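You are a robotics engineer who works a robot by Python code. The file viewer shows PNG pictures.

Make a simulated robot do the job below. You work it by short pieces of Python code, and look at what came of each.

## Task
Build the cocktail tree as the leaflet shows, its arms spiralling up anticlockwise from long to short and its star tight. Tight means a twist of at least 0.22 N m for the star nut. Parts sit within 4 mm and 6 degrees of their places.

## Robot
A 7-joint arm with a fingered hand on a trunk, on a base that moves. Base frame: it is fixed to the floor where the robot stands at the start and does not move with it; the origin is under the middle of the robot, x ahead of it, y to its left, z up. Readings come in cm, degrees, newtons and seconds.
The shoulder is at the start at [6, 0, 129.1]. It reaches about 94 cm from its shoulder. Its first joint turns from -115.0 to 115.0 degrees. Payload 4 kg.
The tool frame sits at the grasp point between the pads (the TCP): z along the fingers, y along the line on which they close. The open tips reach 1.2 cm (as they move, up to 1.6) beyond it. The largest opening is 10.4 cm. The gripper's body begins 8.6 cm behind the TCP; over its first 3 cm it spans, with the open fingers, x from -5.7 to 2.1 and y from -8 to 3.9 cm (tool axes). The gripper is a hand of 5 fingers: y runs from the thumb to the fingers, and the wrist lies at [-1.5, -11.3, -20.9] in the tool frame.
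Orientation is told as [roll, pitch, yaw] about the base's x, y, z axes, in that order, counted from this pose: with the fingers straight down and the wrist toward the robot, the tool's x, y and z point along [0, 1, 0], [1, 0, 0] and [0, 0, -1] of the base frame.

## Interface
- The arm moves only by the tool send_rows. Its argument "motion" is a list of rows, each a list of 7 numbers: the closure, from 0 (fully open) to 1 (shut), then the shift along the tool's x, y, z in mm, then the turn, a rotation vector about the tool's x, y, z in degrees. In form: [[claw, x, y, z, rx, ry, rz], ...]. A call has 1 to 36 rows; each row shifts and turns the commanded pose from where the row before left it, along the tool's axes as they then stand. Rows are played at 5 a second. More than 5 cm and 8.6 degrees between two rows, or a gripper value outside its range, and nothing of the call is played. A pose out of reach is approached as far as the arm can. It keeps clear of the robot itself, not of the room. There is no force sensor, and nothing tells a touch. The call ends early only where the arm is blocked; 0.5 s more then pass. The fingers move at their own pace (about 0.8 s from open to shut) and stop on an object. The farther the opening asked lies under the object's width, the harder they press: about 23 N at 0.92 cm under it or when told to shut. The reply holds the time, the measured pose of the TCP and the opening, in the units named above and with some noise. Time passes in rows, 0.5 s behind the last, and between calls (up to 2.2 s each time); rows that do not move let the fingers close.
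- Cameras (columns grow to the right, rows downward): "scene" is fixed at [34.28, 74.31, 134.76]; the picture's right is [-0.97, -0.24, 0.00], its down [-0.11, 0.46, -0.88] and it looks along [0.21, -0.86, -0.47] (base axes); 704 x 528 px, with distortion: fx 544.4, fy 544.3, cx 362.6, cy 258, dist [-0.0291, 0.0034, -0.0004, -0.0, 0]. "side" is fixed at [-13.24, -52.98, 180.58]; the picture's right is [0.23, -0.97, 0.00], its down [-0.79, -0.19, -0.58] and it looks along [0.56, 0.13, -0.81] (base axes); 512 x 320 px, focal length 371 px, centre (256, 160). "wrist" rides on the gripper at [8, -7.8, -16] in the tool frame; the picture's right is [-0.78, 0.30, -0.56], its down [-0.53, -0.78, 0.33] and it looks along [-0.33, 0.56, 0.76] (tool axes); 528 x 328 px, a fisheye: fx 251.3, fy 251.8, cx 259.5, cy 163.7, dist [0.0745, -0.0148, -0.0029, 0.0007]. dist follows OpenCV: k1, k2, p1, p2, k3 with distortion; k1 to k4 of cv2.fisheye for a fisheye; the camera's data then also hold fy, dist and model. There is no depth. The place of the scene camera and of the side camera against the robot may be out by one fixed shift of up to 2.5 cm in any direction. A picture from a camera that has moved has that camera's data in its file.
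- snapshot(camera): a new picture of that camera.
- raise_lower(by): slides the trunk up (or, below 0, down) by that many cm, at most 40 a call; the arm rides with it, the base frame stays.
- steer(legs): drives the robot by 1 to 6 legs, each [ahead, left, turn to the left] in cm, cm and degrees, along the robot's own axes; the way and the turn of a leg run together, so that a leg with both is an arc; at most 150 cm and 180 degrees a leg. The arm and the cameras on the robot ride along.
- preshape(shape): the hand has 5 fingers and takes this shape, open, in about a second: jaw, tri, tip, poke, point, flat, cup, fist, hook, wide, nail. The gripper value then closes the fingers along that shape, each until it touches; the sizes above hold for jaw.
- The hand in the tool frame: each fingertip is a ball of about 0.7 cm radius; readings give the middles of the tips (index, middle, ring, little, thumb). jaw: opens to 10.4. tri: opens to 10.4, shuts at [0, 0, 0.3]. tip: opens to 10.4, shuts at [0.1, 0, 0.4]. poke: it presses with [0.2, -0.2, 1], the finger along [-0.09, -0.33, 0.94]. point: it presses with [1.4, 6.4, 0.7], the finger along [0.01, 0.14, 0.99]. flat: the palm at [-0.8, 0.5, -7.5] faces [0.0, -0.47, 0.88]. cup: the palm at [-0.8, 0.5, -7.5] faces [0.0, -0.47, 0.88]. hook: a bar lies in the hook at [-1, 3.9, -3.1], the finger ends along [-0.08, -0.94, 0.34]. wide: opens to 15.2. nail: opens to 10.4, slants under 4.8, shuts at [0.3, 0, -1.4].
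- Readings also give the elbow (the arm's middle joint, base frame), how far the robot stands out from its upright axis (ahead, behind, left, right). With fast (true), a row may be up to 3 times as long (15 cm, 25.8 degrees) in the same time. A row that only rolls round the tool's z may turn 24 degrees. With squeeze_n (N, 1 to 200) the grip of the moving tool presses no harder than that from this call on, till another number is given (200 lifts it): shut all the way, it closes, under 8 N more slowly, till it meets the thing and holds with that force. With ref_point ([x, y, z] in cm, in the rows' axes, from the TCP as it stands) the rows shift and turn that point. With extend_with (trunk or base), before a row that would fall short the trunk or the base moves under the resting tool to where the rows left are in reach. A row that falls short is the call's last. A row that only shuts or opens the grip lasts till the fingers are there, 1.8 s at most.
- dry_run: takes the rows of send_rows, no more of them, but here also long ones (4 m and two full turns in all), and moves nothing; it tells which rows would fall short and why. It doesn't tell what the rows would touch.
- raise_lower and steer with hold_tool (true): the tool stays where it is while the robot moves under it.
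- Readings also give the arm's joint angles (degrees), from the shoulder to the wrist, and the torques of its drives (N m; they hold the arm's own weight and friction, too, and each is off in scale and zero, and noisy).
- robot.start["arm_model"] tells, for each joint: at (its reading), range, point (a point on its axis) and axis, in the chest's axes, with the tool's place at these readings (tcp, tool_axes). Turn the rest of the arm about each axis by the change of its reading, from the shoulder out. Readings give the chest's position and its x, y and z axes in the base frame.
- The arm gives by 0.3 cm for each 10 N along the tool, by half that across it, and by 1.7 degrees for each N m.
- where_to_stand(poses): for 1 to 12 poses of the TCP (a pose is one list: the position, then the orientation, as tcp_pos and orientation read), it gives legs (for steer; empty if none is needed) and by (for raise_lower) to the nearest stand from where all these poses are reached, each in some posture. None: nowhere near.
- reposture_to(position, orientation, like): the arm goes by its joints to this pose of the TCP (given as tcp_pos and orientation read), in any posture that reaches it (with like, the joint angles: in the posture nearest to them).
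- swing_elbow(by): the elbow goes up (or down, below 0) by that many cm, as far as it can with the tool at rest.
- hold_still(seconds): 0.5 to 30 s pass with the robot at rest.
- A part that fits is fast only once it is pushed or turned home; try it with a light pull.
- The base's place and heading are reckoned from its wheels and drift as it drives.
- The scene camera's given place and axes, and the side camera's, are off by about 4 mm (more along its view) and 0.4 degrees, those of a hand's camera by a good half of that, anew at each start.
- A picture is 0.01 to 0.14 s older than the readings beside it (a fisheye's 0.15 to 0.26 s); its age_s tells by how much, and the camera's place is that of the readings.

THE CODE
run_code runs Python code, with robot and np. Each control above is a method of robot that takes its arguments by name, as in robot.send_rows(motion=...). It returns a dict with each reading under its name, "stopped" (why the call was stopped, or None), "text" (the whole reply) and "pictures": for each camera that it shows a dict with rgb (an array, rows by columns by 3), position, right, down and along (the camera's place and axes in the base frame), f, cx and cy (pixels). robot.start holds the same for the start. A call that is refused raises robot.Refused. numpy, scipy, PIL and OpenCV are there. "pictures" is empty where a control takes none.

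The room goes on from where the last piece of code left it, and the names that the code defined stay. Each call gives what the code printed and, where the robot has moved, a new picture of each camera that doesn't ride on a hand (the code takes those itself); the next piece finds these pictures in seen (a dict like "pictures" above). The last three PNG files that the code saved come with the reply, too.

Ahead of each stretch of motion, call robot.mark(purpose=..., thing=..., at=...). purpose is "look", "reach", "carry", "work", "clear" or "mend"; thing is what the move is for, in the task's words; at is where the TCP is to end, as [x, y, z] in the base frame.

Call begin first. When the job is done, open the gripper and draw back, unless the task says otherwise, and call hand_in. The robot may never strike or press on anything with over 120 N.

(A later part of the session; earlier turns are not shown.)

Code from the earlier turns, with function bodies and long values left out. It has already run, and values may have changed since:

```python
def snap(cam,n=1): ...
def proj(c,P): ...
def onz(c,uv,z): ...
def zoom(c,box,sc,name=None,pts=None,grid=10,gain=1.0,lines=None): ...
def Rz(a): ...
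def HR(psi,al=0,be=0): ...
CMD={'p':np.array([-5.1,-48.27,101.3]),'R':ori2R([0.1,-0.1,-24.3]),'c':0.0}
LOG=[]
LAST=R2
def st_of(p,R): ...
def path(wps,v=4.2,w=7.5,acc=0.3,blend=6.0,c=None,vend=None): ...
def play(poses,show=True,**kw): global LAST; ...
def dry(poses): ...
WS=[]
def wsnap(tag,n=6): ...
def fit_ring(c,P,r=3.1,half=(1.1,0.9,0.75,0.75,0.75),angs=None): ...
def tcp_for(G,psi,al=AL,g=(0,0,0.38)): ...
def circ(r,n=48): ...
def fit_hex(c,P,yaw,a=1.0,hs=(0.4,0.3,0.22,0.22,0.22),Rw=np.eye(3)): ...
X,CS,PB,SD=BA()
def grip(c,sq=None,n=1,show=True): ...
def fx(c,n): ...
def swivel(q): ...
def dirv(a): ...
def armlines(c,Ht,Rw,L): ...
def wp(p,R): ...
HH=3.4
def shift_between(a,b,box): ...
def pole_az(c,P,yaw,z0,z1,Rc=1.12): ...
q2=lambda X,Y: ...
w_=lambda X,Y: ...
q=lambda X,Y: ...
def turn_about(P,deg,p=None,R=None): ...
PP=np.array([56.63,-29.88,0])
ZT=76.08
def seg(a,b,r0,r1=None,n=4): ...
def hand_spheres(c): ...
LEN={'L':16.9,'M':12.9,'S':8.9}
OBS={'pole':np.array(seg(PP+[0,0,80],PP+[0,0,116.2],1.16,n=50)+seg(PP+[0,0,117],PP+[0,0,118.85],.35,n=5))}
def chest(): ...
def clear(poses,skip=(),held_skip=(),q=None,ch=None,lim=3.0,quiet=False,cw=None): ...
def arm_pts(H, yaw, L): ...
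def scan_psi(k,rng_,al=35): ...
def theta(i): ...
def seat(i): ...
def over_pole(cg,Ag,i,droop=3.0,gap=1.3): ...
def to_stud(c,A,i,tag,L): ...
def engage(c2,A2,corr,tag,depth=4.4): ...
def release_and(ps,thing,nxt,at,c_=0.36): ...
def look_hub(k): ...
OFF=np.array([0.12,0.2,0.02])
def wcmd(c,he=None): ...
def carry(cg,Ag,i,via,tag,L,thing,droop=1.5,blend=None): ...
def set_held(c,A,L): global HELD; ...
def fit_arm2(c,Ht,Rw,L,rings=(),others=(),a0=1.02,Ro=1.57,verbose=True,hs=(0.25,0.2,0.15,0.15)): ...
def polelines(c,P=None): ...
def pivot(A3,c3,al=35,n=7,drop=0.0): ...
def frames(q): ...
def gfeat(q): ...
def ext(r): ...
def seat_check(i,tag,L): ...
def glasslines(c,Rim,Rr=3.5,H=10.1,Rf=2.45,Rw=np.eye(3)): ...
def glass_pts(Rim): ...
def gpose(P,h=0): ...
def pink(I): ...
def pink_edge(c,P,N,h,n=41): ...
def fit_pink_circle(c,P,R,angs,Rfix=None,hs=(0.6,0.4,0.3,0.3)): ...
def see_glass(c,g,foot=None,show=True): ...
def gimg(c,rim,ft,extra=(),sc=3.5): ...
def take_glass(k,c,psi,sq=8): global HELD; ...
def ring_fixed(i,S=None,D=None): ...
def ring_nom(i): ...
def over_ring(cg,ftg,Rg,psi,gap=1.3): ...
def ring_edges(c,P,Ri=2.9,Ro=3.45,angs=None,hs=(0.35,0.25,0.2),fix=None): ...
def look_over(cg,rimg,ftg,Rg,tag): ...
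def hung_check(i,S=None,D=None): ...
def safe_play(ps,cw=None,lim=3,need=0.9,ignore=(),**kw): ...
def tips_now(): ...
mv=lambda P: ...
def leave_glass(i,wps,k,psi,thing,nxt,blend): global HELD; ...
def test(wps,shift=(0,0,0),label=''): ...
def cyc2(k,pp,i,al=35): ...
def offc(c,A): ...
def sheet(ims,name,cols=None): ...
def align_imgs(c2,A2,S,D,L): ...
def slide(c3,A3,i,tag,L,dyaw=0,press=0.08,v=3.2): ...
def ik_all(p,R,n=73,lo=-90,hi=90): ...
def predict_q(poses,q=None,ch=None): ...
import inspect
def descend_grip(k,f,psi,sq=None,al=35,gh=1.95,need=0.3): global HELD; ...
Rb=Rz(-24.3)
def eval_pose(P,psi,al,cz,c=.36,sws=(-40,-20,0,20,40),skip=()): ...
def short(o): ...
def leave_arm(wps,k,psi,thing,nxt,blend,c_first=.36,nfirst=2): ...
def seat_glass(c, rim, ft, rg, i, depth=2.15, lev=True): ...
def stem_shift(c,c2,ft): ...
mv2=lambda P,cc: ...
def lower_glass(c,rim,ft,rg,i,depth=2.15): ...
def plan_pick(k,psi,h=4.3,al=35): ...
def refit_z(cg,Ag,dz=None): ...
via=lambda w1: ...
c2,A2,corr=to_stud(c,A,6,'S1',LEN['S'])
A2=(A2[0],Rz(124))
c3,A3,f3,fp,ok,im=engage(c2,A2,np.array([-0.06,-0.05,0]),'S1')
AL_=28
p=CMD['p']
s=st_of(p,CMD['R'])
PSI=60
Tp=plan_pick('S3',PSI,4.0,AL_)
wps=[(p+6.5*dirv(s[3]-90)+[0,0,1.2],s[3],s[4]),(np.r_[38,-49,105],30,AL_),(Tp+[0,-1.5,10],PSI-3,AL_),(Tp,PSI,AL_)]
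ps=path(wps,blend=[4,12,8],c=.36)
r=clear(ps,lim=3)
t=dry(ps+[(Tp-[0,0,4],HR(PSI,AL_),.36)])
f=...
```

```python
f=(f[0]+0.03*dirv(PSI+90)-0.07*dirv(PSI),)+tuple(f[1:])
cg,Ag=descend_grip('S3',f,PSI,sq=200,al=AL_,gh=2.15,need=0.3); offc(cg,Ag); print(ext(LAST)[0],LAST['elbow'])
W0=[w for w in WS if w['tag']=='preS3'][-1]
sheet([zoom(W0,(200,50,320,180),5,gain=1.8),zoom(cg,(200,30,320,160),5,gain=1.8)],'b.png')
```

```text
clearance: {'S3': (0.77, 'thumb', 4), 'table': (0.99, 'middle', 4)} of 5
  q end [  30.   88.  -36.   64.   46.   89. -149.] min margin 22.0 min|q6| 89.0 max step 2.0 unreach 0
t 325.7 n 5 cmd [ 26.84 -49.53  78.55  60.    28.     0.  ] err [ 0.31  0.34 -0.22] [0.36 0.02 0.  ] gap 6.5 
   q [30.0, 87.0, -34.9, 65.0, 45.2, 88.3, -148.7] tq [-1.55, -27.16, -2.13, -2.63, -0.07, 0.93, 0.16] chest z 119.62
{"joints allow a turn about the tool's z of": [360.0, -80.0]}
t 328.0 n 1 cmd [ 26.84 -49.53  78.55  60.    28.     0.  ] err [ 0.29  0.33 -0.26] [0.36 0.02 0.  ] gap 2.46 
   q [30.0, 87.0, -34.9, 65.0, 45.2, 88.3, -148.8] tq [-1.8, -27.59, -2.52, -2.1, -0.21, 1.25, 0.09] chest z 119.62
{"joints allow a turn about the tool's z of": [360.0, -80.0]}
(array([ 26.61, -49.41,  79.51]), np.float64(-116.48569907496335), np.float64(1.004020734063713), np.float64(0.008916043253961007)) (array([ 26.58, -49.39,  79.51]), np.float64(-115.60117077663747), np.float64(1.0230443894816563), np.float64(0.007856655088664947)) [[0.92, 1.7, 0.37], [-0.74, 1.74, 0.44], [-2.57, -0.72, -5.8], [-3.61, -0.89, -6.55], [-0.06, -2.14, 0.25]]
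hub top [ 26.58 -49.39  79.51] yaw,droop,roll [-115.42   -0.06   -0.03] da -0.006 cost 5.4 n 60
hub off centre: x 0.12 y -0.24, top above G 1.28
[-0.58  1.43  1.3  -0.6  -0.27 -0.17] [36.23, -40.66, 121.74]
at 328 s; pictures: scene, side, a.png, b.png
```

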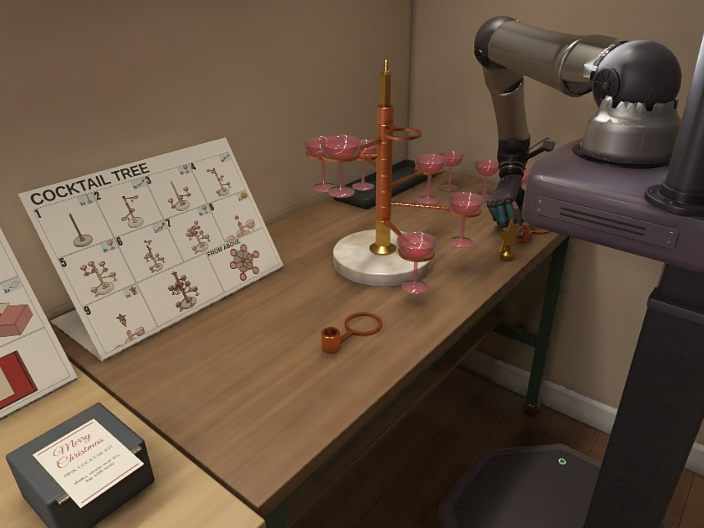

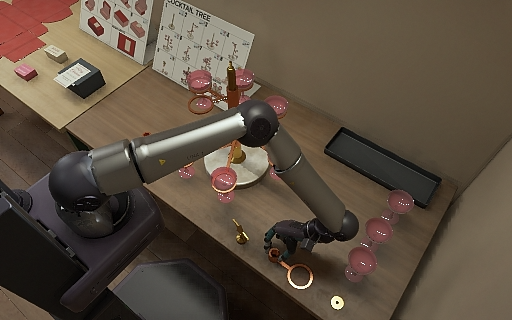

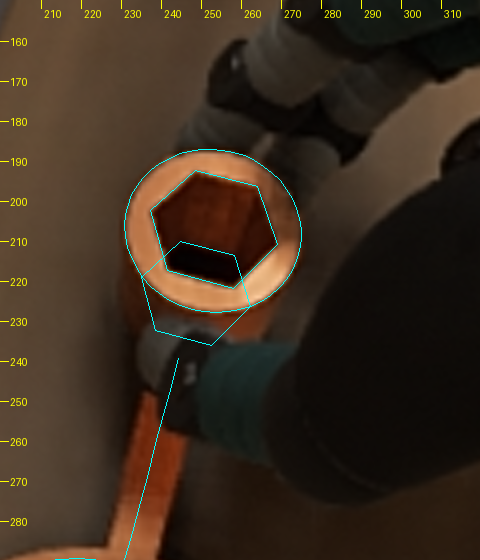

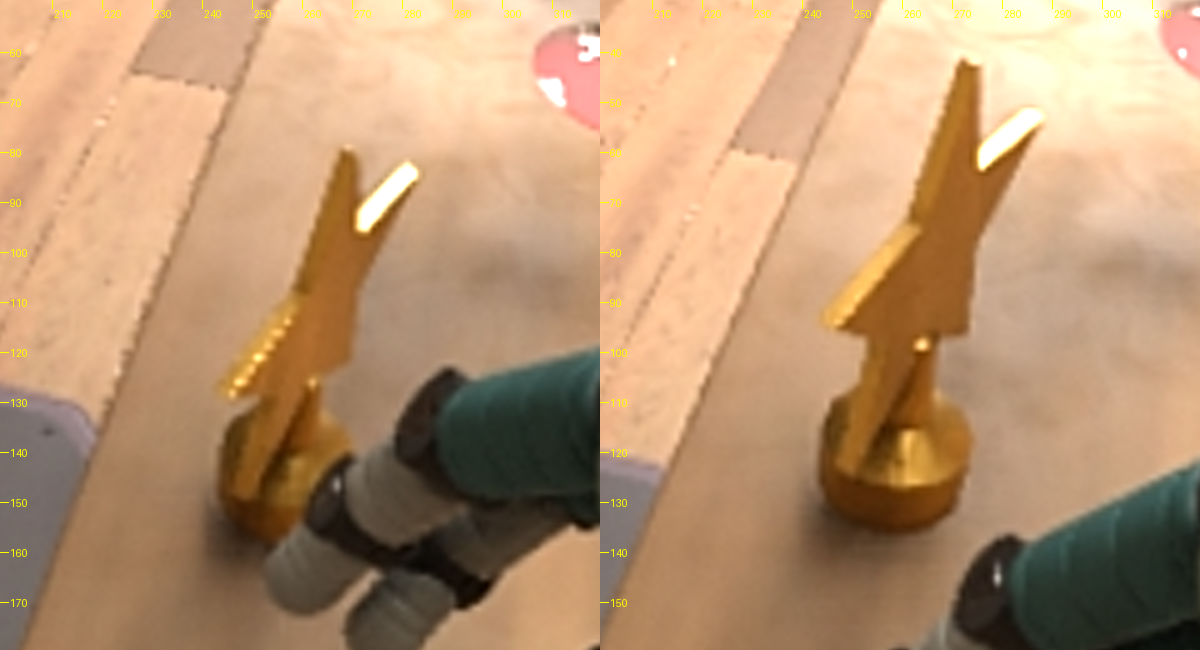

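```python
Ag=refit_z(cg,Ag,dz=0.24); set_held(cg,Ag,LEN['S'])
via=lambda w1:[(CMD['p']+[0.5,-0.8,19],52,AL_),(np.r_[42,-43,120],22,AL_),(w1[0]+[-7,-7,3.5],w1[1]+8,AL_)]
c,A,S,D=carry(cg,Ag,7,via,'S3',LEN['S'],'second short arm',droop=0.3,blend=[12,14,8,2.5]); offc(c,A); print(LAST['elbow'],swivel(LAST['joint angles']))
```

```text
hub top [ 26.53 -49.49  79.75] yaw,droop,roll [-115.43    0.27   -0.03] da -0.022 cost 5.5 n 60
hub off centre: x 0.11 y -0.35, top above G 1.52
(array([ 56.74, -30.17, 122.67]), np.float64(-0.629297368323984), np.float64(27.97568011164323), np.float64(0.33861464062927965))
clearance: {'table*': (0.72, 'held', 0), 'pole*': (1.43, 'held', 19), 'table': (1.71, 'middle', 0), 'pole': (2.2, 'middle', 19)} of 20
  q end [-18.  20. -47.  97.  62.  75. -62.] min margin 8.0 min|q6| 75.0 max step 9.0 unreach 0
every row is in reach
t 333.2 n 20 cmd [ 56.74 -30.17 122.67  -0.63  27.98   0.34] err [ 0.22  0.03 -0.07] [ 0.32 -0.2   0.07] gap 2.03 
   q [-13.1, 17.9, -40.4, 97.5, 60.1, 72.9, -60.8] tq [-1.27, -15.38, -1.22, -6.77, 1.46, 0.45, 0.12] chest z 119.6
{"joints allow a turn about the tool's z of": [140.0, -100.0]}
[[0.92, 1.7, 0.37], [-0.9, 1.77, 0.42], [-2.54, -0.46, -6.59], [-3.71, -0.62, -7.11], [0.06, -2.07, 0.28]]
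hub top [ 56.6  -29.63 123.88] yaw,droop,roll [-172.57    0.17   -3.37] da -0.022 cost 18.0 n 60
hub off centre: x 0.16 y -0.26, top above G 1.52
[26.66, -14.63, 152.8] -12.959962109555724
at 333 s; pictures: scene, side, a.png
```

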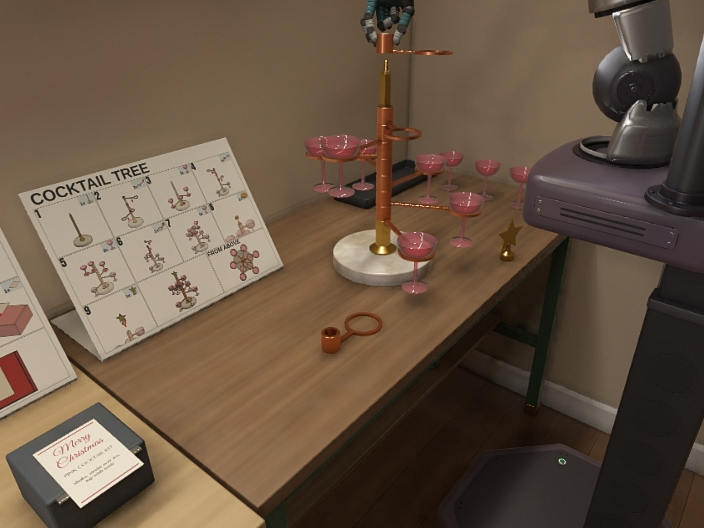

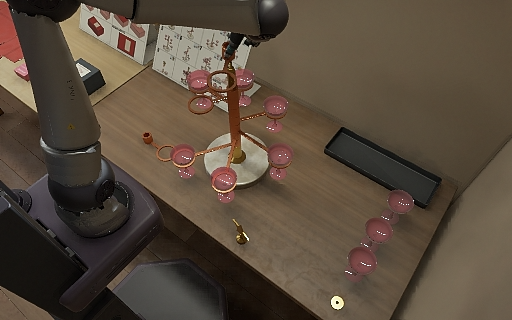

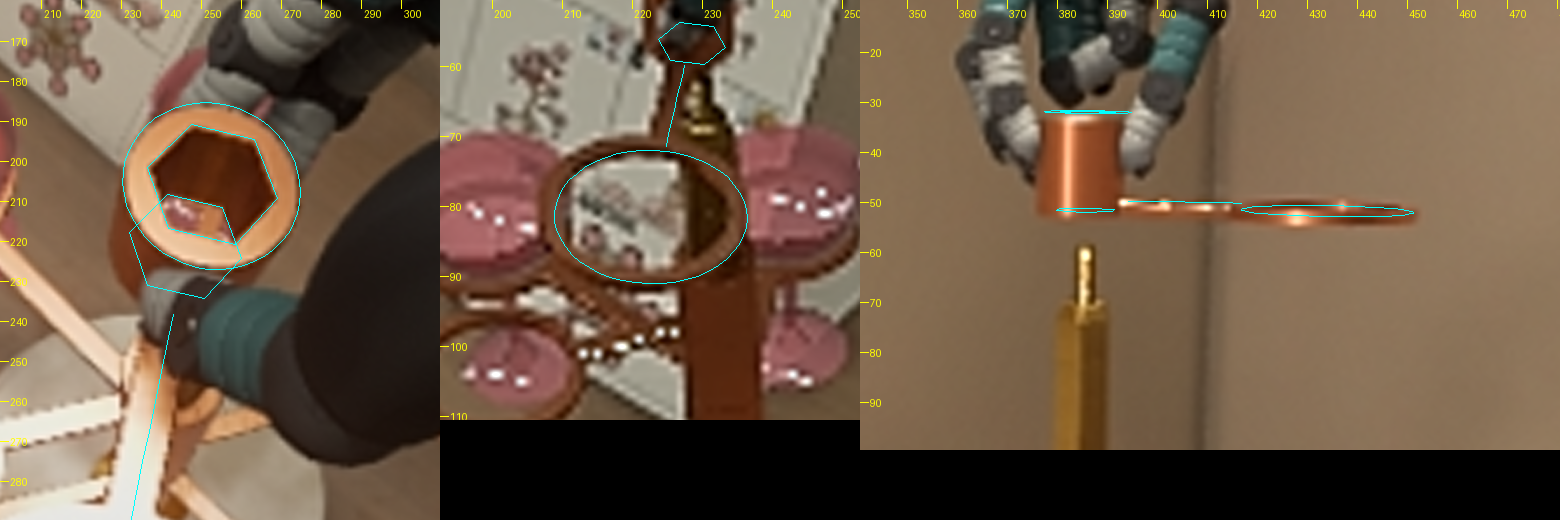

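```python
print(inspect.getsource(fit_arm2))
A_=fit_arm2(c,*A,LEN['S'],rings=(c,))
zoom(c,(190,160,310,328),5,'a.png',lines=armlines(c,*A_,LEN['S'])+[proj(c,A_[0]+(circ(1.57)-[0,0,HH])@A_[1].T)]);
```

```text
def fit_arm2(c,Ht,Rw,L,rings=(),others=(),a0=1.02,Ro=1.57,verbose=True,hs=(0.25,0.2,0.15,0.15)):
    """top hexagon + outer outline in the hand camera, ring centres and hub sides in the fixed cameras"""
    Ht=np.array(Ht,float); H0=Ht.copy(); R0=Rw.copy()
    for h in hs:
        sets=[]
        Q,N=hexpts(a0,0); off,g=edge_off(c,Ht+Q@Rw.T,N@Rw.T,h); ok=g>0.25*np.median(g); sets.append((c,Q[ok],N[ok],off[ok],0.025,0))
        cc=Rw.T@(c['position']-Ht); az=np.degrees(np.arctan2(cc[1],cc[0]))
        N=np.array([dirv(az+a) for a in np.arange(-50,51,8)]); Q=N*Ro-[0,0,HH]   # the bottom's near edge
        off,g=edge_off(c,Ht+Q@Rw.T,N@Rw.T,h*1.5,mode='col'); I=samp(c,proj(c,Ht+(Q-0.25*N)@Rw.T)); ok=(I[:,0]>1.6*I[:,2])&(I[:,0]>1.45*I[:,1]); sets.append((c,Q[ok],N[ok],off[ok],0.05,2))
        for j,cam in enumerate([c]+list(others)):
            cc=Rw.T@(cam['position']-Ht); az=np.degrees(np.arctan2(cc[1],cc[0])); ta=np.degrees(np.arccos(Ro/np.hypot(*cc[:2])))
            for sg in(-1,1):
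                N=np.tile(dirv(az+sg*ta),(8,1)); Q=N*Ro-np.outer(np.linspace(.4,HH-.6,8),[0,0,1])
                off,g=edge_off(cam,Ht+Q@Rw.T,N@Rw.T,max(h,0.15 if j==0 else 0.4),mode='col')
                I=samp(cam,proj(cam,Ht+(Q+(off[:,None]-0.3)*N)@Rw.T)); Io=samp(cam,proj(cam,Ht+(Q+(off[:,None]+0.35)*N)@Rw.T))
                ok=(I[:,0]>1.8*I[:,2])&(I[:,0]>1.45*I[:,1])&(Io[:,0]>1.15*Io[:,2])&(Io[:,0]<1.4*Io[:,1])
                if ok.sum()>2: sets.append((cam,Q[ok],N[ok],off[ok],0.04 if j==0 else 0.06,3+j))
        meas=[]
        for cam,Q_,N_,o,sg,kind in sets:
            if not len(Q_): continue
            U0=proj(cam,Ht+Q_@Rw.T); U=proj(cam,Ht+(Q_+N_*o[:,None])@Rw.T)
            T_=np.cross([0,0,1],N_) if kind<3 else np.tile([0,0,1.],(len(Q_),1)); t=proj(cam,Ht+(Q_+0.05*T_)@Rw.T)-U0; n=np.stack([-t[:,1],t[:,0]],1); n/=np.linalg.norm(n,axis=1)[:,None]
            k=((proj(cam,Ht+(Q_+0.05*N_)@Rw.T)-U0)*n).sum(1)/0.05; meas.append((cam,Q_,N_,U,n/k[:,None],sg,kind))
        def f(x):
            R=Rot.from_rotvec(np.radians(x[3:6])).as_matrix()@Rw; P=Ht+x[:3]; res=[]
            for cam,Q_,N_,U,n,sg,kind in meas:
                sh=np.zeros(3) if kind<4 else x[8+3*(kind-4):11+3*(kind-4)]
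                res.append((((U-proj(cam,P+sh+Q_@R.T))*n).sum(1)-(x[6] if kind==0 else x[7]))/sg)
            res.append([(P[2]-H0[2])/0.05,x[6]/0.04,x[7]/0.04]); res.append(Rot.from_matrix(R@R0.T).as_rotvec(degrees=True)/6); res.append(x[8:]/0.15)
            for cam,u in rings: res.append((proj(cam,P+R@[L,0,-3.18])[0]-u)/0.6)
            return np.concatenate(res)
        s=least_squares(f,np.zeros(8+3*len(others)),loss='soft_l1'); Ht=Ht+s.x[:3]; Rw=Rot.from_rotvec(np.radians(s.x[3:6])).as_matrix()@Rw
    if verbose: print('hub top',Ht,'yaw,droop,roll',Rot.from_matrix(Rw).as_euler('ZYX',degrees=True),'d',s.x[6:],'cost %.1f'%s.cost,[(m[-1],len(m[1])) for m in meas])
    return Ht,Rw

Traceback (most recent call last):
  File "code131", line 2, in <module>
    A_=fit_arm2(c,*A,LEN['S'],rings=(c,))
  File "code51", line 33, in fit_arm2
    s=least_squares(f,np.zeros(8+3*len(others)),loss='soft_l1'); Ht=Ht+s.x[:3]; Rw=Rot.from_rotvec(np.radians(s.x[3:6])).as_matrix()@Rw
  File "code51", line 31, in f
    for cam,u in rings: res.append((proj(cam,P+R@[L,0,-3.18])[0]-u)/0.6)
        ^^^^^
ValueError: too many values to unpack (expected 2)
at 333 s; pictures: none, as the robot has not moved
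```

```python
L=LEN['S']; Rc=A[0]+A[1]@[L,0,-3.18]; a=fit_ring(D,Rc); print(a,Rc)
A_=fit_arm2(c,*A,L,rings=((D,proj(D,a[0])[0]+[0.7,0.7]),))
A_b=fit_arm2(c,*A,L)
zoom(c,(190,160,310,328),5,'a.png',lines=armlines(c,*A_,L)+[proj(c,A_[0]+(circ(1.57)-[0,0,HH])@A_[1].T)]);
```

```text
(array([ 47.61, -30.13, 120.68]), np.float64(3.305887028606261), np.float64(0.051444853663095966), np.int64(30)) [ 47.76 -30.59 120.68]
hub top [ 56.6  -29.63 123.88] yaw,droop,roll [-173.28    0.25   -3.95] d [-0.01  0.01] cost 16.3 [(0, 42), (2, 4), (3, 3)]
hub top [ 56.6  -29.63 123.88] yaw,droop,roll [-172.68   -0.04   -3.88] d [-0.01  0.  ] cost 14.1 [(0, 42), (2, 4), (3, 3)]
at 333 s; pictures: a.png
```

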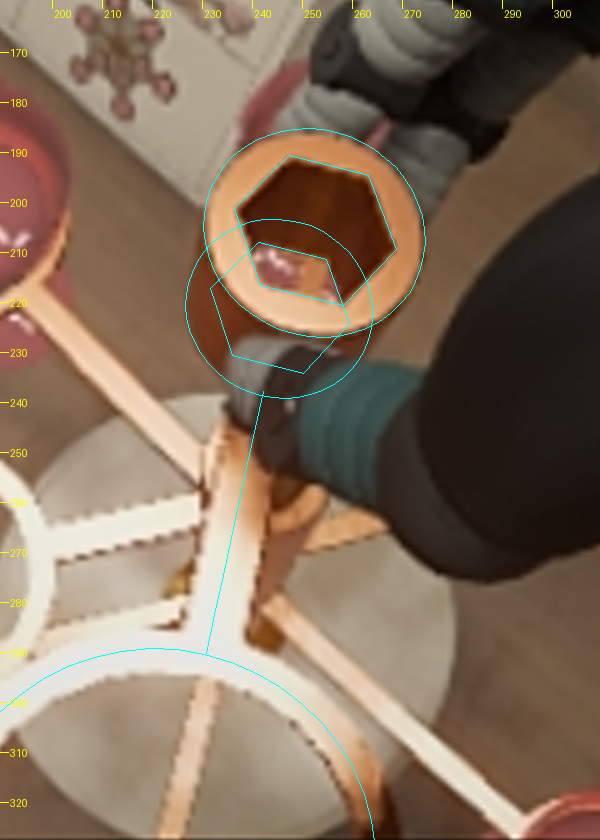

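```python
A=A_
c2,A2,corr=to_stud(c,A,7,'S3',LEN['S'])
S=fx(snap('scene',4),'s'); D=fx(snap('side',4),'d'); sheet(align_imgs(c2,A2,S,D,LEN['S']),'b.png')
```

```text
t 334.6 n 5 cmd [ 56.75 -30.51 119.69  -3.13  24.02   0.06] err [ 0.24  0.21 -0.01] [ 0.47 -0.08  0.01] gap 2.03 
   q [-14.6, 17.3, -40.0, 102.2, 60.3, 64.9, -63.7] tq [-1.71, -14.93, -0.21, -5.95, 1.35, 0.23, 0.06] chest z 119.6
{"joints allow a turn about the tool's z of": [150.0, -110.0]}
hub top [ 56.62 -29.87 120.86] yaw,droop,roll [-175.75    0.36   -0.07] da -0.022 cost 5.6 n 44
stud [ 56.42 -29.94 119.18] corr [-0.22 -0.08  0.  ]
at 335 s; pictures: scene, side, a.png, b.png
```

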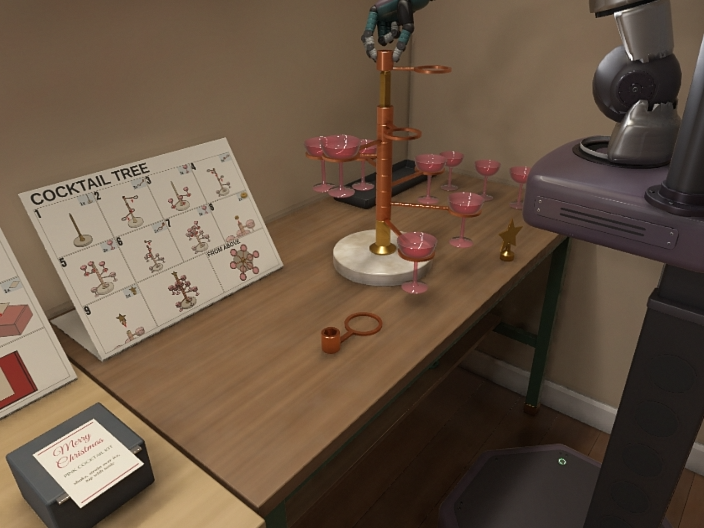

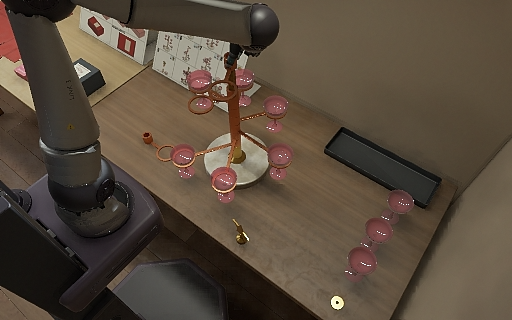

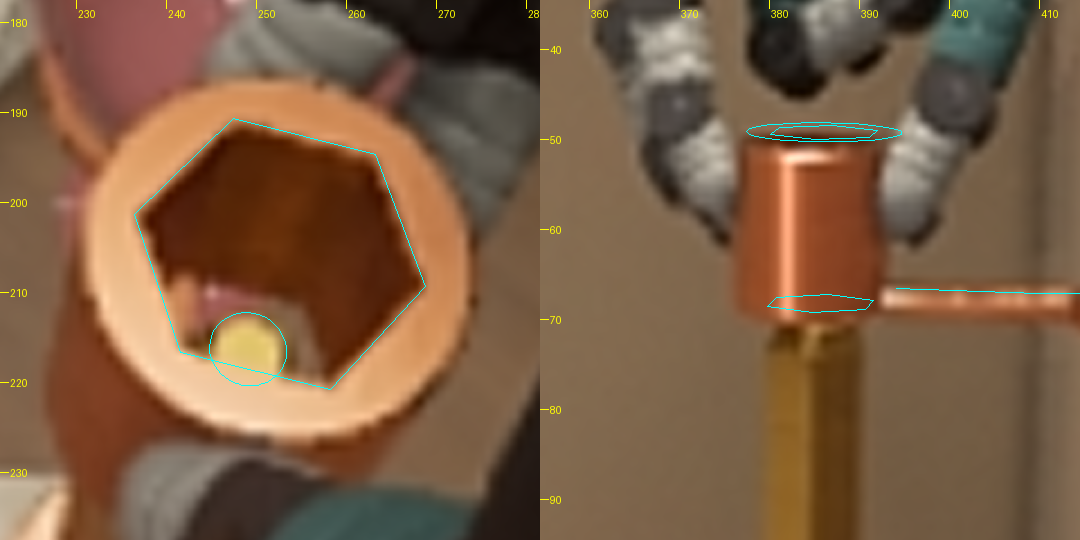

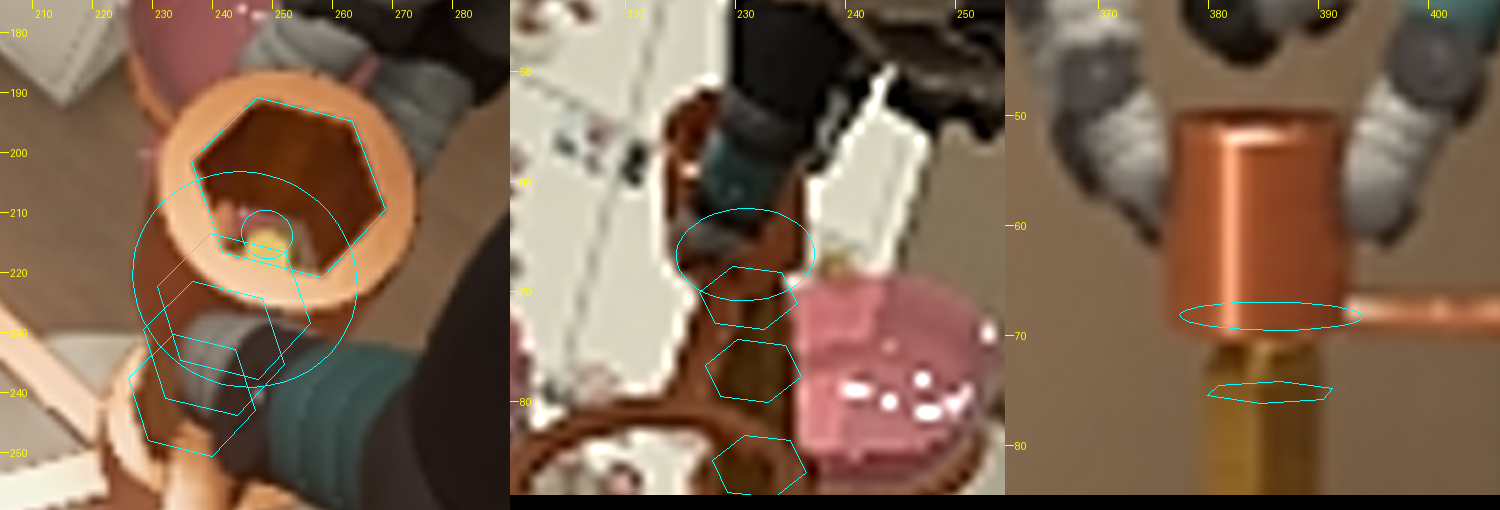

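```python
A2=(A2[0],Rz(-175.8))
c3,A3,f3,fp,ok,im=engage(c2,A2,np.array([-0.12,-0.06,0]),'S3'); print(ok,ext(LAST)[0]); im.save('b.png')
if ok:
    ims=slide(c3,A3,7,'S3',LEN['S'],press=0.1); sheet(ims,'a.png')
```

```text
t 336.7 n 8 cmd [ 56.63 -30.57 115.29  -3.13  24.02   0.06] err [0.14 0.2  0.03] [ 0.47 -0.08  0.01] gap 2.07 
   q [-12.2, 21.1, -37.8, 105.9, 65.3, 62.2, -71.0] tq [-1.44, -15.97, -0.69, -5.47, 1.24, 0.33, 0.07] chest z 119.6
{"joints allow a turn about the tool's z of": [160.0, -130.0]}
hub (array([ 56.53, -29.96, 116.46]), np.float64(-177.46497534139465), np.float64(1.0261052545415543), np.float64(0.014608694623915877)) slip [ 0.03 -0.03  0.  ] 
pole top (array([ 56.53, -29.93, 117.05]), np.float64(124.51803186249916), np.float64(0.6933752407444655), np.float64(0.004863613377721758))
True [-0.98  0.77  1.44 -0.3   0.17 -0.17]
clearance: {'S1*': (-0.12, 'held', 4), 'pole': (0.28, 'index', 4), 'S1': (1.16, 'middle', 4)} of 5
  q end [-10.  24. -35. 108.  68.  60. -76.] min margin 40.0 min|q6| 60.0 max step 2.0 unreach 0
every row is in reach
t 338.1 n 5 cmd [ 56.63 -30.57 112.47  -3.13  24.02   0.06] err [0.13 0.1  0.3 ] [ 0.47 -0.18 -0.19] gap 2.02 
   q [-12.0, 24.0, -38.1, 107.5, 69.1, 61.4, -75.5] tq [-1.03, -13.71, -1.14, -4.67, 0.48, -0.12, 0.06] chest z 119.6
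{"joints allow a turn about the tool's z of": [170.0, -140.0]}
ring (array([ 47.75, -30.52, 110.57]), 3.1, 9, 0) r 8.90 yaw err 0.00
ring (array([ 47.89, -30.43, 110.57]), np.float64(3.3916190656782086), np.float64(0.03950950850606325), np.int64(33)) r 8.75 yaw err -0.50
pole shift None (array([-0.39,  0.33], dtype=float32), 0.937) force [-2.32  2.96  5.93 -0.53 -0.27 -0.37] [[0.89, 1.72, 0.44], [-0.9, 1.77, 0.42], [-2.54, -0.46, -6.59], [-3.71, -0.62, -7.11], [-0.02, -2.01, 0.14]]
at 338 s; pictures: scene, side, b.png, a.png
```

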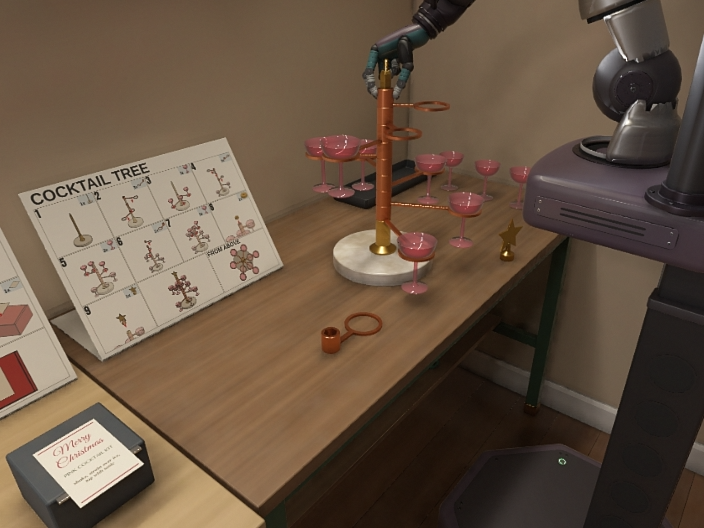

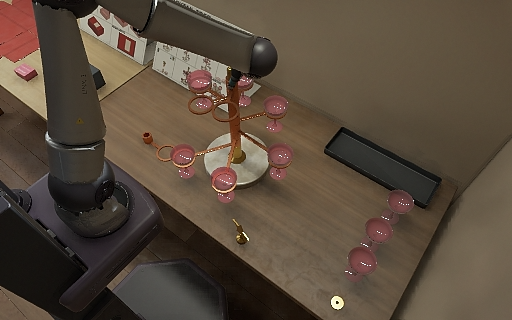

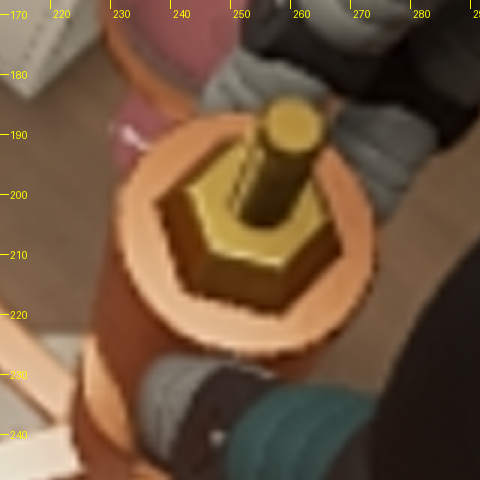

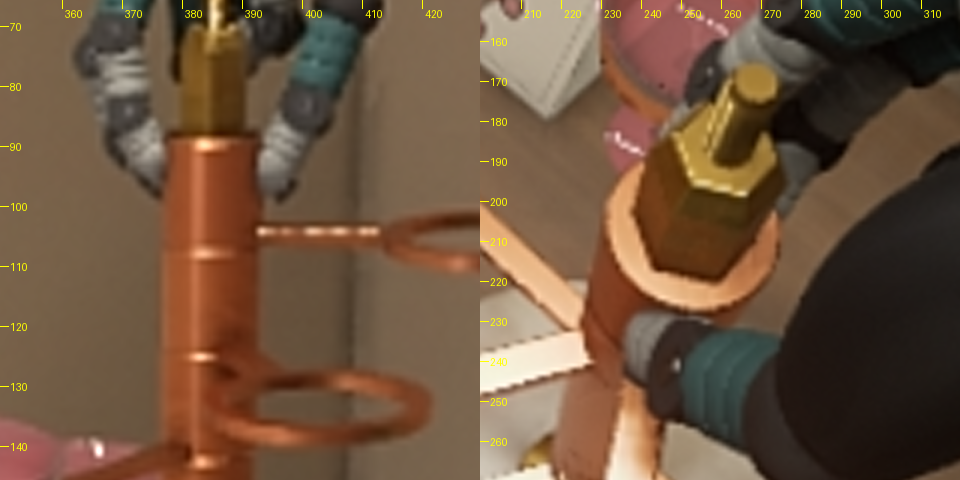

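```python
HELD=None; OBS['S3']=arm_pts(PP+[0,0,seat(7)],theta(7),LEN['S'])
for al in (22,15,8):
  for psi in (66,85,100,110):
    P=tcp_for(np.r_[PB['S2h'][:2],ZT+2.05],psi,al); P2=tcp_for(PP+[0,0,seat(8)+2.05],psi-2,al)
    Q,E=ik_all(Rb.T@(P2+[0,0,7]-chest()),Rb.T@HR(psi-2,al),3,-30,30)
    print('S2',al,psi,short(eval_pose(P,psi,al,119.7,skip=('S2',),sws=(-45,-25,0))),Q[:2,4:].round().tolist())
print([j['range'] for j in robot.start['arm_model']['joints']] if isinstance(robot.start['arm_model'],dict) and 'joints' in robot.start['arm_model'] else robot.start['arm_model'])
```

```text
S2 22 66 (51.4, (1.0, 'G6', 'wrist'), [(-45, 1.0, 76), (-25, 1.0, 63), (0, 0.0, 46)]) [[55.0, 116.0, -103.0], [34.0, 105.0, -91.0]]
S2 22 85 (55.4, (4.0, 'G6', 'wrist'), [(-45, 4.0, 81), (-25, 3.2, 69), (0, 1.1, 56)]) [[48.0, 124.0, -116.0], [28.0, 115.0, -103.0]]
S2 22 100 (58.3, (7.5, 'G6', 'wrist'), [(-45, 6.8, 86), (-25, 5.7, 75), (0, 3.3, 64)]) [[40.0, 128.0, -128.0], [21.0, 121.0, -114.0]]
S2 22 110 (59.9, (8.5, 'G6', 'cam'), [(-45, 8.7, 88), (-25, 7.5, 79), (0, 5.0, 69)]) [[34.0, 130.0, -136.0], [16.0, 124.0, -122.0]]
S2 15 66 (49.0, (2.4, 'G6', 'wrist'), [(-45, 2.4, 72), (-25, 2.4, 58), (0, 1.4, 40)]) [[56.0, 111.0, -109.0], [34.0, 99.0, -96.0]]
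S2 15 85 (52.9, (3.6, 'G6', 'wrist'), [(-45, 3.6, 77), (-25, 3.2, 64), (0, 1.5, 49)]) [[49.0, 119.0, -121.0], [29.0, 109.0, -108.0]]
S2 15 100 (55.7, (6.3, 'G6', 'wrist'), [(-45, 5.9, 81), (-25, 5.0, 69), (0, 3.1, 56)]) [[42.0, 124.0, -132.0], [23.0, 116.0, -118.0]]
S2 15 110 (57.3, (8.3, 'G6', 'cam'), [(-45, 7.6, 83), (-25, 6.8, 73), (0, 4.5, 62)]) [[37.0, 126.0, -141.0], [19.0, 119.0, -126.0]]
S2 8 66 (46.7, (4.3, 'M3', 'wrist'), [(-45, 4.3, 68), (-25, 4.1, 54), (0, 3.3, 35)]) [[57.0, 106.0, -114.0], [35.0, 93.0, -101.0]]
S2 8 85 (50.3, (3.8, 'M3', 'wrist'), [(-45, 3.8, 73), (-25, 3.4, 59), (0, 2.2, 42)]) [[51.0, 114.0, -127.0], [30.0, 103.0, -113.0]]
S2 8 100 (53.1, (5.1, 'M3', 'wrist'), [(-45, 5.0, 77), (-25, 4.5, 64), (0, 2.8, 50)]) [[45.0, 120.0, -138.0], [25.0, 111.0, -123.0]]
S2 8 110 (54.8, (6.5, 'M3', 'wrist'), [(-45, 6.3, 79), (-25, 5.7, 67), (0, 3.9, 55)]) [[40.0, 122.0, -146.0], [21.0, 115.0, -131.0]]
{'at': [89.67, 42.51, -27.44, 98.82, 55.07, 73.07, -145.24], 'range': [[-112.0, 112.0], [-18.0, 155.0], [-147.0, 147.0], [2.0, 152.0], [-164.0, 164.0], [-115.0, 115.0], [-172.0, 172.0]], 'point': [[6.03, 0.12, -9.99], [6.03, 0.13, 0.01], [6.08, -6.96, 7.76], [6.18, -23.49, 25.83], [1.11, -29.61, 17.94], [-9.65, -42.61, 1.16], [-5.44, -42.62, -4.43]], 'axis': [[-0.0003, -0.001, -1.0], [1.0, 0.0058, -0.0003], [0.0041, -0.6749, 0.7379], [0.8894, -0.3349, -0.3113], [-0.4524, -0.5462, -0.705], [0.4551, -0.8212, 0.3442], [0.602, -0.0011, -0.7985]], 'slides': [False, False, False, False, False, False, False], 'tcp': [1.7, -41.14, -19.76], 'tool_axes': [[0.0002, 1.0, -0.0012], [1.0, -0.0002, 0.0002], [0.0002, -0.0012, -1.0]]}
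at 338 s; pictures: none, as the robot has not moved
```

```python
for al,psi in ((12,60),(12,50),(10,58),(15,45)):
    P=tcp_for(np.r_[PB['S2h'][:2],ZT+2.05],psi,al); print(al,psi,short(eval_pose(P,psi,al,119.7,skip=('S2',),sws=(-45,-25,0,20))))
PSI=58; AL_=10; Tp=plan_pick('S2',PSI,4.0,AL_); p=CMD['p']; s=st_of(p,CMD['R'])
wps=[(p+[0,-0.8,0.3]*np.array([1,1,1])+[0,0,4],s[3],s[4]),(p+[0,0,10.5],s[3]+3,s[4]-2),(np.r_[57,-6,117],35,14),(Tp+[0,2,18],PSI,AL_),(Tp,PSI,AL_)]
ps=path(wps,blend=[2,5,14,10],c=.36)
r=clear(ps,lim=6); t=dry(ps+[(Tp-[0,0,4],HR(PSI,AL_),.36)]); print(t)
for j in range(0,len(ps),2):
    P,R,_=ps[j]; st=st_of(P,R); print(j,st.round(),short(eval_pose(P,st[3],st[4],119.7,sws=(-50,-25,0,20)))[1:])
```

```text
12 60 (46.8, (3.7, 'G6', 'wrist'), [(-45, 3.7, 68), (-25, 3.7, 54), (0, 2.8, 36), (20, 1.3, 21)])
12 50 (44.8, (5.1, 'G6', 'wrist'), [(-45, 5.1, 65), (-25, 5.1, 52), (0, 4.2, 34), (20, 2.6, 19)])
10 58 (45.8, (4.6, 'G6', 'wrist'), [(-45, 4.6, 67), (-25, 4.5, 53), (0, 3.6, 34), (20, 2.2, 19)])
15 45 (44.7, (4.8, 'G6', 'wrist'), [(-45, 4.8, 66), (-25, 4.8, 53), (0, 4.0, 35), (20, 2.1, 20)])
clearance: {'S3': (1.27, 'thumb', 0), 'pole': (2.14, 'index', 0), 'G6': (2.59, 'ARM', 19), 'S2': (2.82, 'middle', 19), 'S1': (2.99, 'middle', 0), 'M3': (3.14, 'wrist', 19), 'table': (5.14, 'middle', 19)} of 20
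  q end [ -34.   62.   -6.  102.   95.   39. -136.] min margin 27.0 min|q6| 39.0 max step 8.0 unreach 0
every row is in reach
0 [ 57. -31. 113.  -3.  24.   0.] ((1.3, 'S3', 'thumb'), [(-50, 15.3, 88), (-25, 15.9, 69), (0, 15.9, 50), (20, 15.9, 39)])
2 [ 57. -31. 119.  -2.  23.   0.] ((2.8, 'pole', 'thumb'), [(-50, 19.3, 92), (-25, 19.9, 73), (0, 19.9, 56), (20, 19.9, 47)])
4 [ 57. -25. 122.   8.  20.   0.] ((3.9, 'pole', 'ring'), [(-50, 20.3, 94), (-25, 20.3, 75), (0, 20.3, 59), (20, 20.3, 50)])
6 [ 57. -17. 120.  19.  18.   0.] ((7.8, 'pole', 'little'), [(-50, 17.5, 92), (-25, 17.5, 72), (0, 17.5, 55), (20, 17.5, 46)])
8 [ 57.  -9. 117.  31.  15.   0.] ((11.1, 'S1', 'thumb'), [(-50, 16.2, 88), (-25, 16.2, 68), (0, 16.2, 50), (20, 16.2, 41)])
10 [ 57.  -3. 112.  42.  13.   0.] ((11.2, 'G6', 'little'), [(-50, 15.7, 83), (-25, 15.7, 63), (0, 15.7, 44), (20, 15.7, 34)])
12 [ 58.   2. 105.  51.  11.   0.] ((11.5, 'G6', 'palm'), [(-50, 15.6, 79), (-25, 15.6, 59), (0, 15.6, 39), (20, 15.6, 27)])
14 [58.  4. 97. 57. 10. -0.] ((8.5, 'G6', 'wrist'), [(-50, 9.4, 76), (-25, 9.4, 56), (0, 9.4, 35), (20, 9.4, 22)])
16 [58.  4. 88. 58. 10.  0.] ((3.9, 'G6', 'wrist'), [(-50, 3.9, 73), (-25, 3.9, 54), (0, 3.9, 34), (20, 3.9, 19)])
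18 [58.  3. 83. 58. 10.  0.] ((3.2, 'M3', 'wrist'), [(-50, 3.2, 72), (-25, 3.2, 53), (0, 3.2, 34), (20, 2.7, 19)])
at 338 s; pictures: scene, side
```

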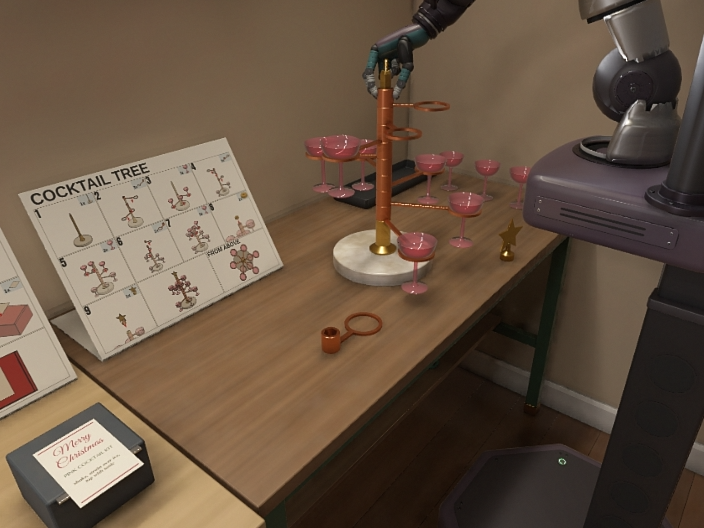

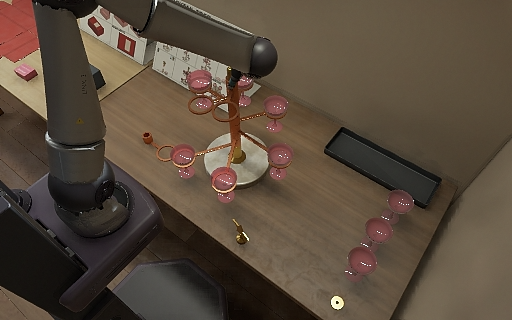

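```python
PSI=53; AL_=11; Tp=plan_pick('S2',PSI,4.0,AL_)
wps=[(p+[0,-0.8,4.3],s[3],s[4]),(p+[0,0,10.5],s[3]+3,s[4]-2),(np.r_[57,-6,117],32,15),(Tp+[0,2,18],PSI,AL_),(Tp,PSI,AL_)]
ps=path(wps,blend=[2,5,14,10],c=.36); r=clear(ps,lim=4); t=dry(ps+[(Tp-[0,0,4],HR(PSI,AL_),.36)]); print(t)
if t.startswith('every') and min(v[0] for v in r.values())>1.2:
    release_and(ps,'second short arm','third short arm',Tp-[0,0,4]); print(LAST['elbow'],swivel(LAST['joint angles']))
    f=look_hub('S2')
```

```text
clearance: {'S3': (1.27, 'thumb', 0), 'pole': (2.14, 'index', 0), 'S2': (2.83, 'middle', 19), 'S1': (2.99, 'middle', 0), 'G6': (3.03, 'ARM', 19), 'M3': (3.57, 'wrist', 19)} of 20
  q end [ -34.   61.   -6.  104.  100.   38. -136.] min margin 27.0 min|q6| 38.0 max step 9.0 unreach 0
every row is in reach
{"joints allow a turn about the tool's z of": [170.0, -140.0]}
t 344.4 n 20 cmd [58.17  2.92 82.48 53.   11.    0.  ] err [0.37 0.41 0.35] [0.26 0.18 0.2 ] gap 6.64 
   q [-32.9, 60.9, -4.7, 103.6, 98.7, 37.5, -135.6] tq [-1.93, -24.94, 0.89, -1.85, 0.37, 0.74, 0.05] chest z 119.72
{"joints allow a turn about the tool's z of": [360.0, -170.0]}
[46.2, -7.86, 136.55] -4.489876985809146
(array([58.12,  2.99, 79.52]), np.float64(-110.840906930376), np.float64(1.2295366808025876), np.float64(0.04986154572976914)) [58.23  3.16 79.52] -113.87924514678724
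at 344 s; pictures: scene, side, a.png
```

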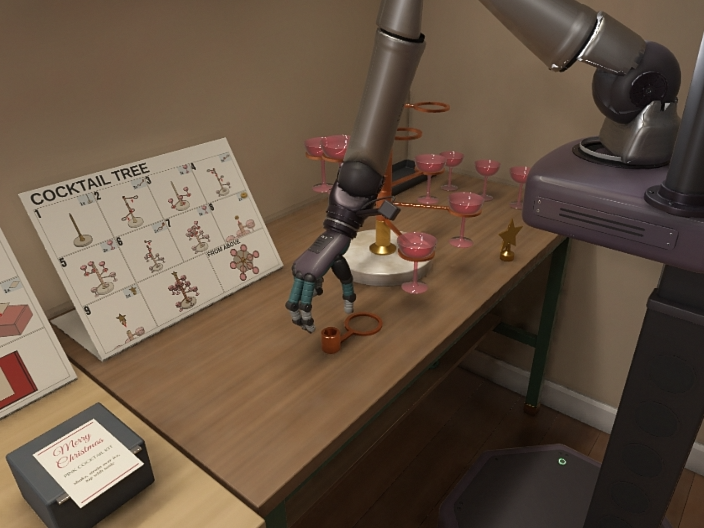

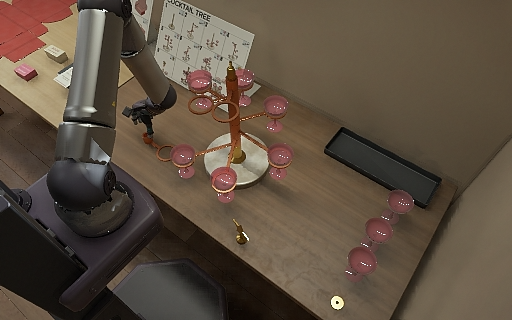

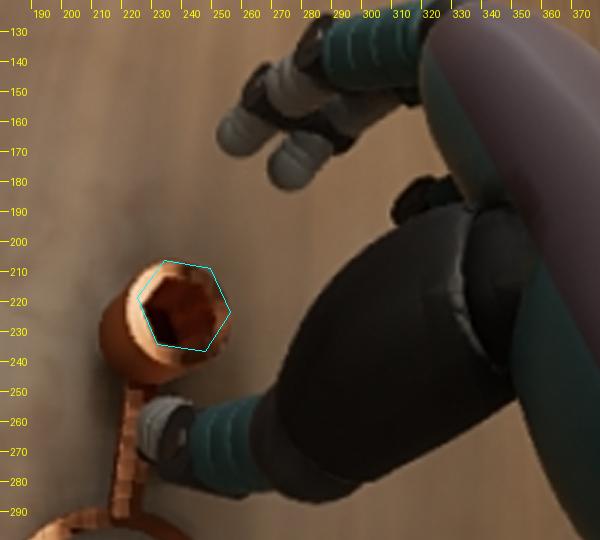

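```python
W=wsnap('preS2b',6); c=wcmd(W); z=79.52-0.33
P0=onz(c,np.array([239,223.3]),z); f=fit_hex(c,P0,-113.9,hs=(0.15,0.12,0.1,0.1)); print(P0,f)
sheet([zoom(c,(205,195,270,260),9,gain=1.8),zoom(c,(205,195,270,260),9,gain=1.8,lines=armlines(c,f[0],Rz(f[1]),LEN['S']))],'a.png')
```

```text
[58.    2.93 79.19] (array([58.04,  2.86, 79.19]), np.float64(-113.6318558443069), np.float64(1.0151742049523014), np.float64(0.006750999373497535))
at 344 s; pictures: a.png
```

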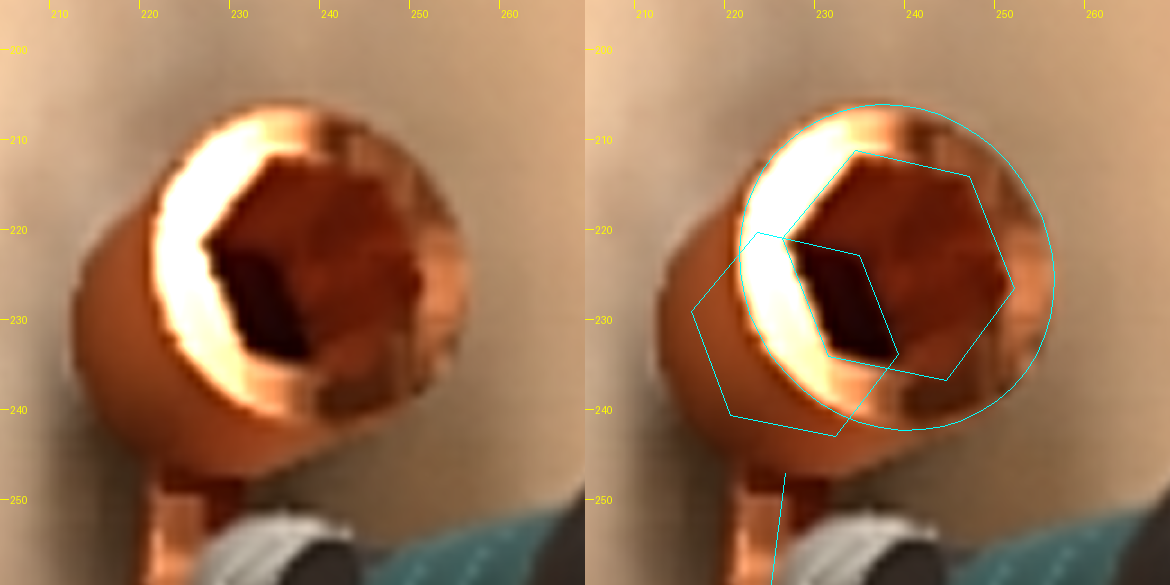

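```python
T=tcp_for(np.r_[f[0][:2],ZT+1.82],PSI,AL_)-OFF
ps=path([(T+[0,0,2],PSI,AL_),(T,PSI,AL_)],v=1.8,blend=1,acc=0.45); r=clear(ps,lim=3.5)
play(ps); W=wsnap('atS2',3); c=wcmd(W); z=79.52-(LOG[-1]['e'][2]-OFF[2]); f2=fit_hex(c,np.r_[f[0][:2],z],f[1],hs=(0.3,0.2,0.12,0.1)); print(f2)
zoom(c,(190,150,320,290),4,'a.png',gain=1.5,lines=armlines(c,f2[0],Rz(f2[1]),LEN['S']))
if f2[3]<0.03 and np.linalg.norm(f2[0][:2]-f[0][:2])<0.4 and abs(f2[2]-1.01)<0.05:
    grip(1.0,200); W=wsnap('gripS2',4); cg=wcmd(W); z=79.52-(LOG[-1]['e'][2]-OFF[2]); f3=fit_hex(cg,np.r_[f2[0][:2],z],f2[1],hs=(0.25,0.18,0.12,0.1)); print(f3,LAST['fingertips'])
    Ag=(f3[0],Rz(f3[1])); offc(cg,Ag); set_held(cg,Ag,LEN['S']); OBS.pop('S2',None)
    zoom(cg,(190,150,320,300),4,'a.png',gain=1.5,lines=armlines(cg,*Ag,LEN['S']))
```

```text
clearance: {'S2': (0.71, 'thumb', 4), 'table': (0.9, 'middle', 4), 'S1': (2.13, 'ARM', 4), 'G6': (2.52, 'ARM', 4), 'M3': (3.03, 'ARM', 2)} of 5
  q end [ -31.   68.   -4.  100.  103.   37. -142.] min margin 30.0 min|q6| 37.0 max step 2.0 unreach 0
t 345.7 n 5 cmd [57.98  2.61 78.25 53.   11.    0.  ] err [0.12 0.45 0.3 ] [0.32 0.26 0.  ] gap 6.64 
   q [-31.8, 67.5, -3.7, 100.5, 103.1, 37.6, -141.6] tq [-1.35, -24.06, 0.73, -2.07, 0.29, 0.79, 0.12] chest z 119.72
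{"joints allow a turn about the tool's z of": [360.0, -160.0]}
(array([57.97,  2.75, 79.24]), np.float64(-114.03394300515428), np.float64(1.0029114471496343), np.float64(0.007765839676479363))
t 348.1 n 1 cmd [57.98  2.61 78.25 53.   11.    0.  ] err [0.1  0.42 0.27] [ 0.14  0.02 -0.1 ] gap 2.35 
   q [-31.8, 67.6, -3.7, 100.5, 103.2, 37.6, -141.8] tq [-2.37, -25.37, 1.17, -2.12, 0.19, 0.9, 0.16] chest z 119.72
{"joints allow a turn about the tool's z of": [360.0, -160.0]}
(array([57.97,  2.68, 79.27]), np.float64(-112.48940548456828), np.float64(1.0269718292673342), np.float64(0.015915486259160054)) [[0.91, 1.7, 0.41], [-0.94, 1.8, 0.3], [-2.52, -0.76, -6.06], [-3.6, -0.8, -6.68], [0.05, -2.08, 0.27]]
hub off centre: x -0.06 y -0.18, top above G 1.37
at 348 s; pictures: scene, side, a.png
```

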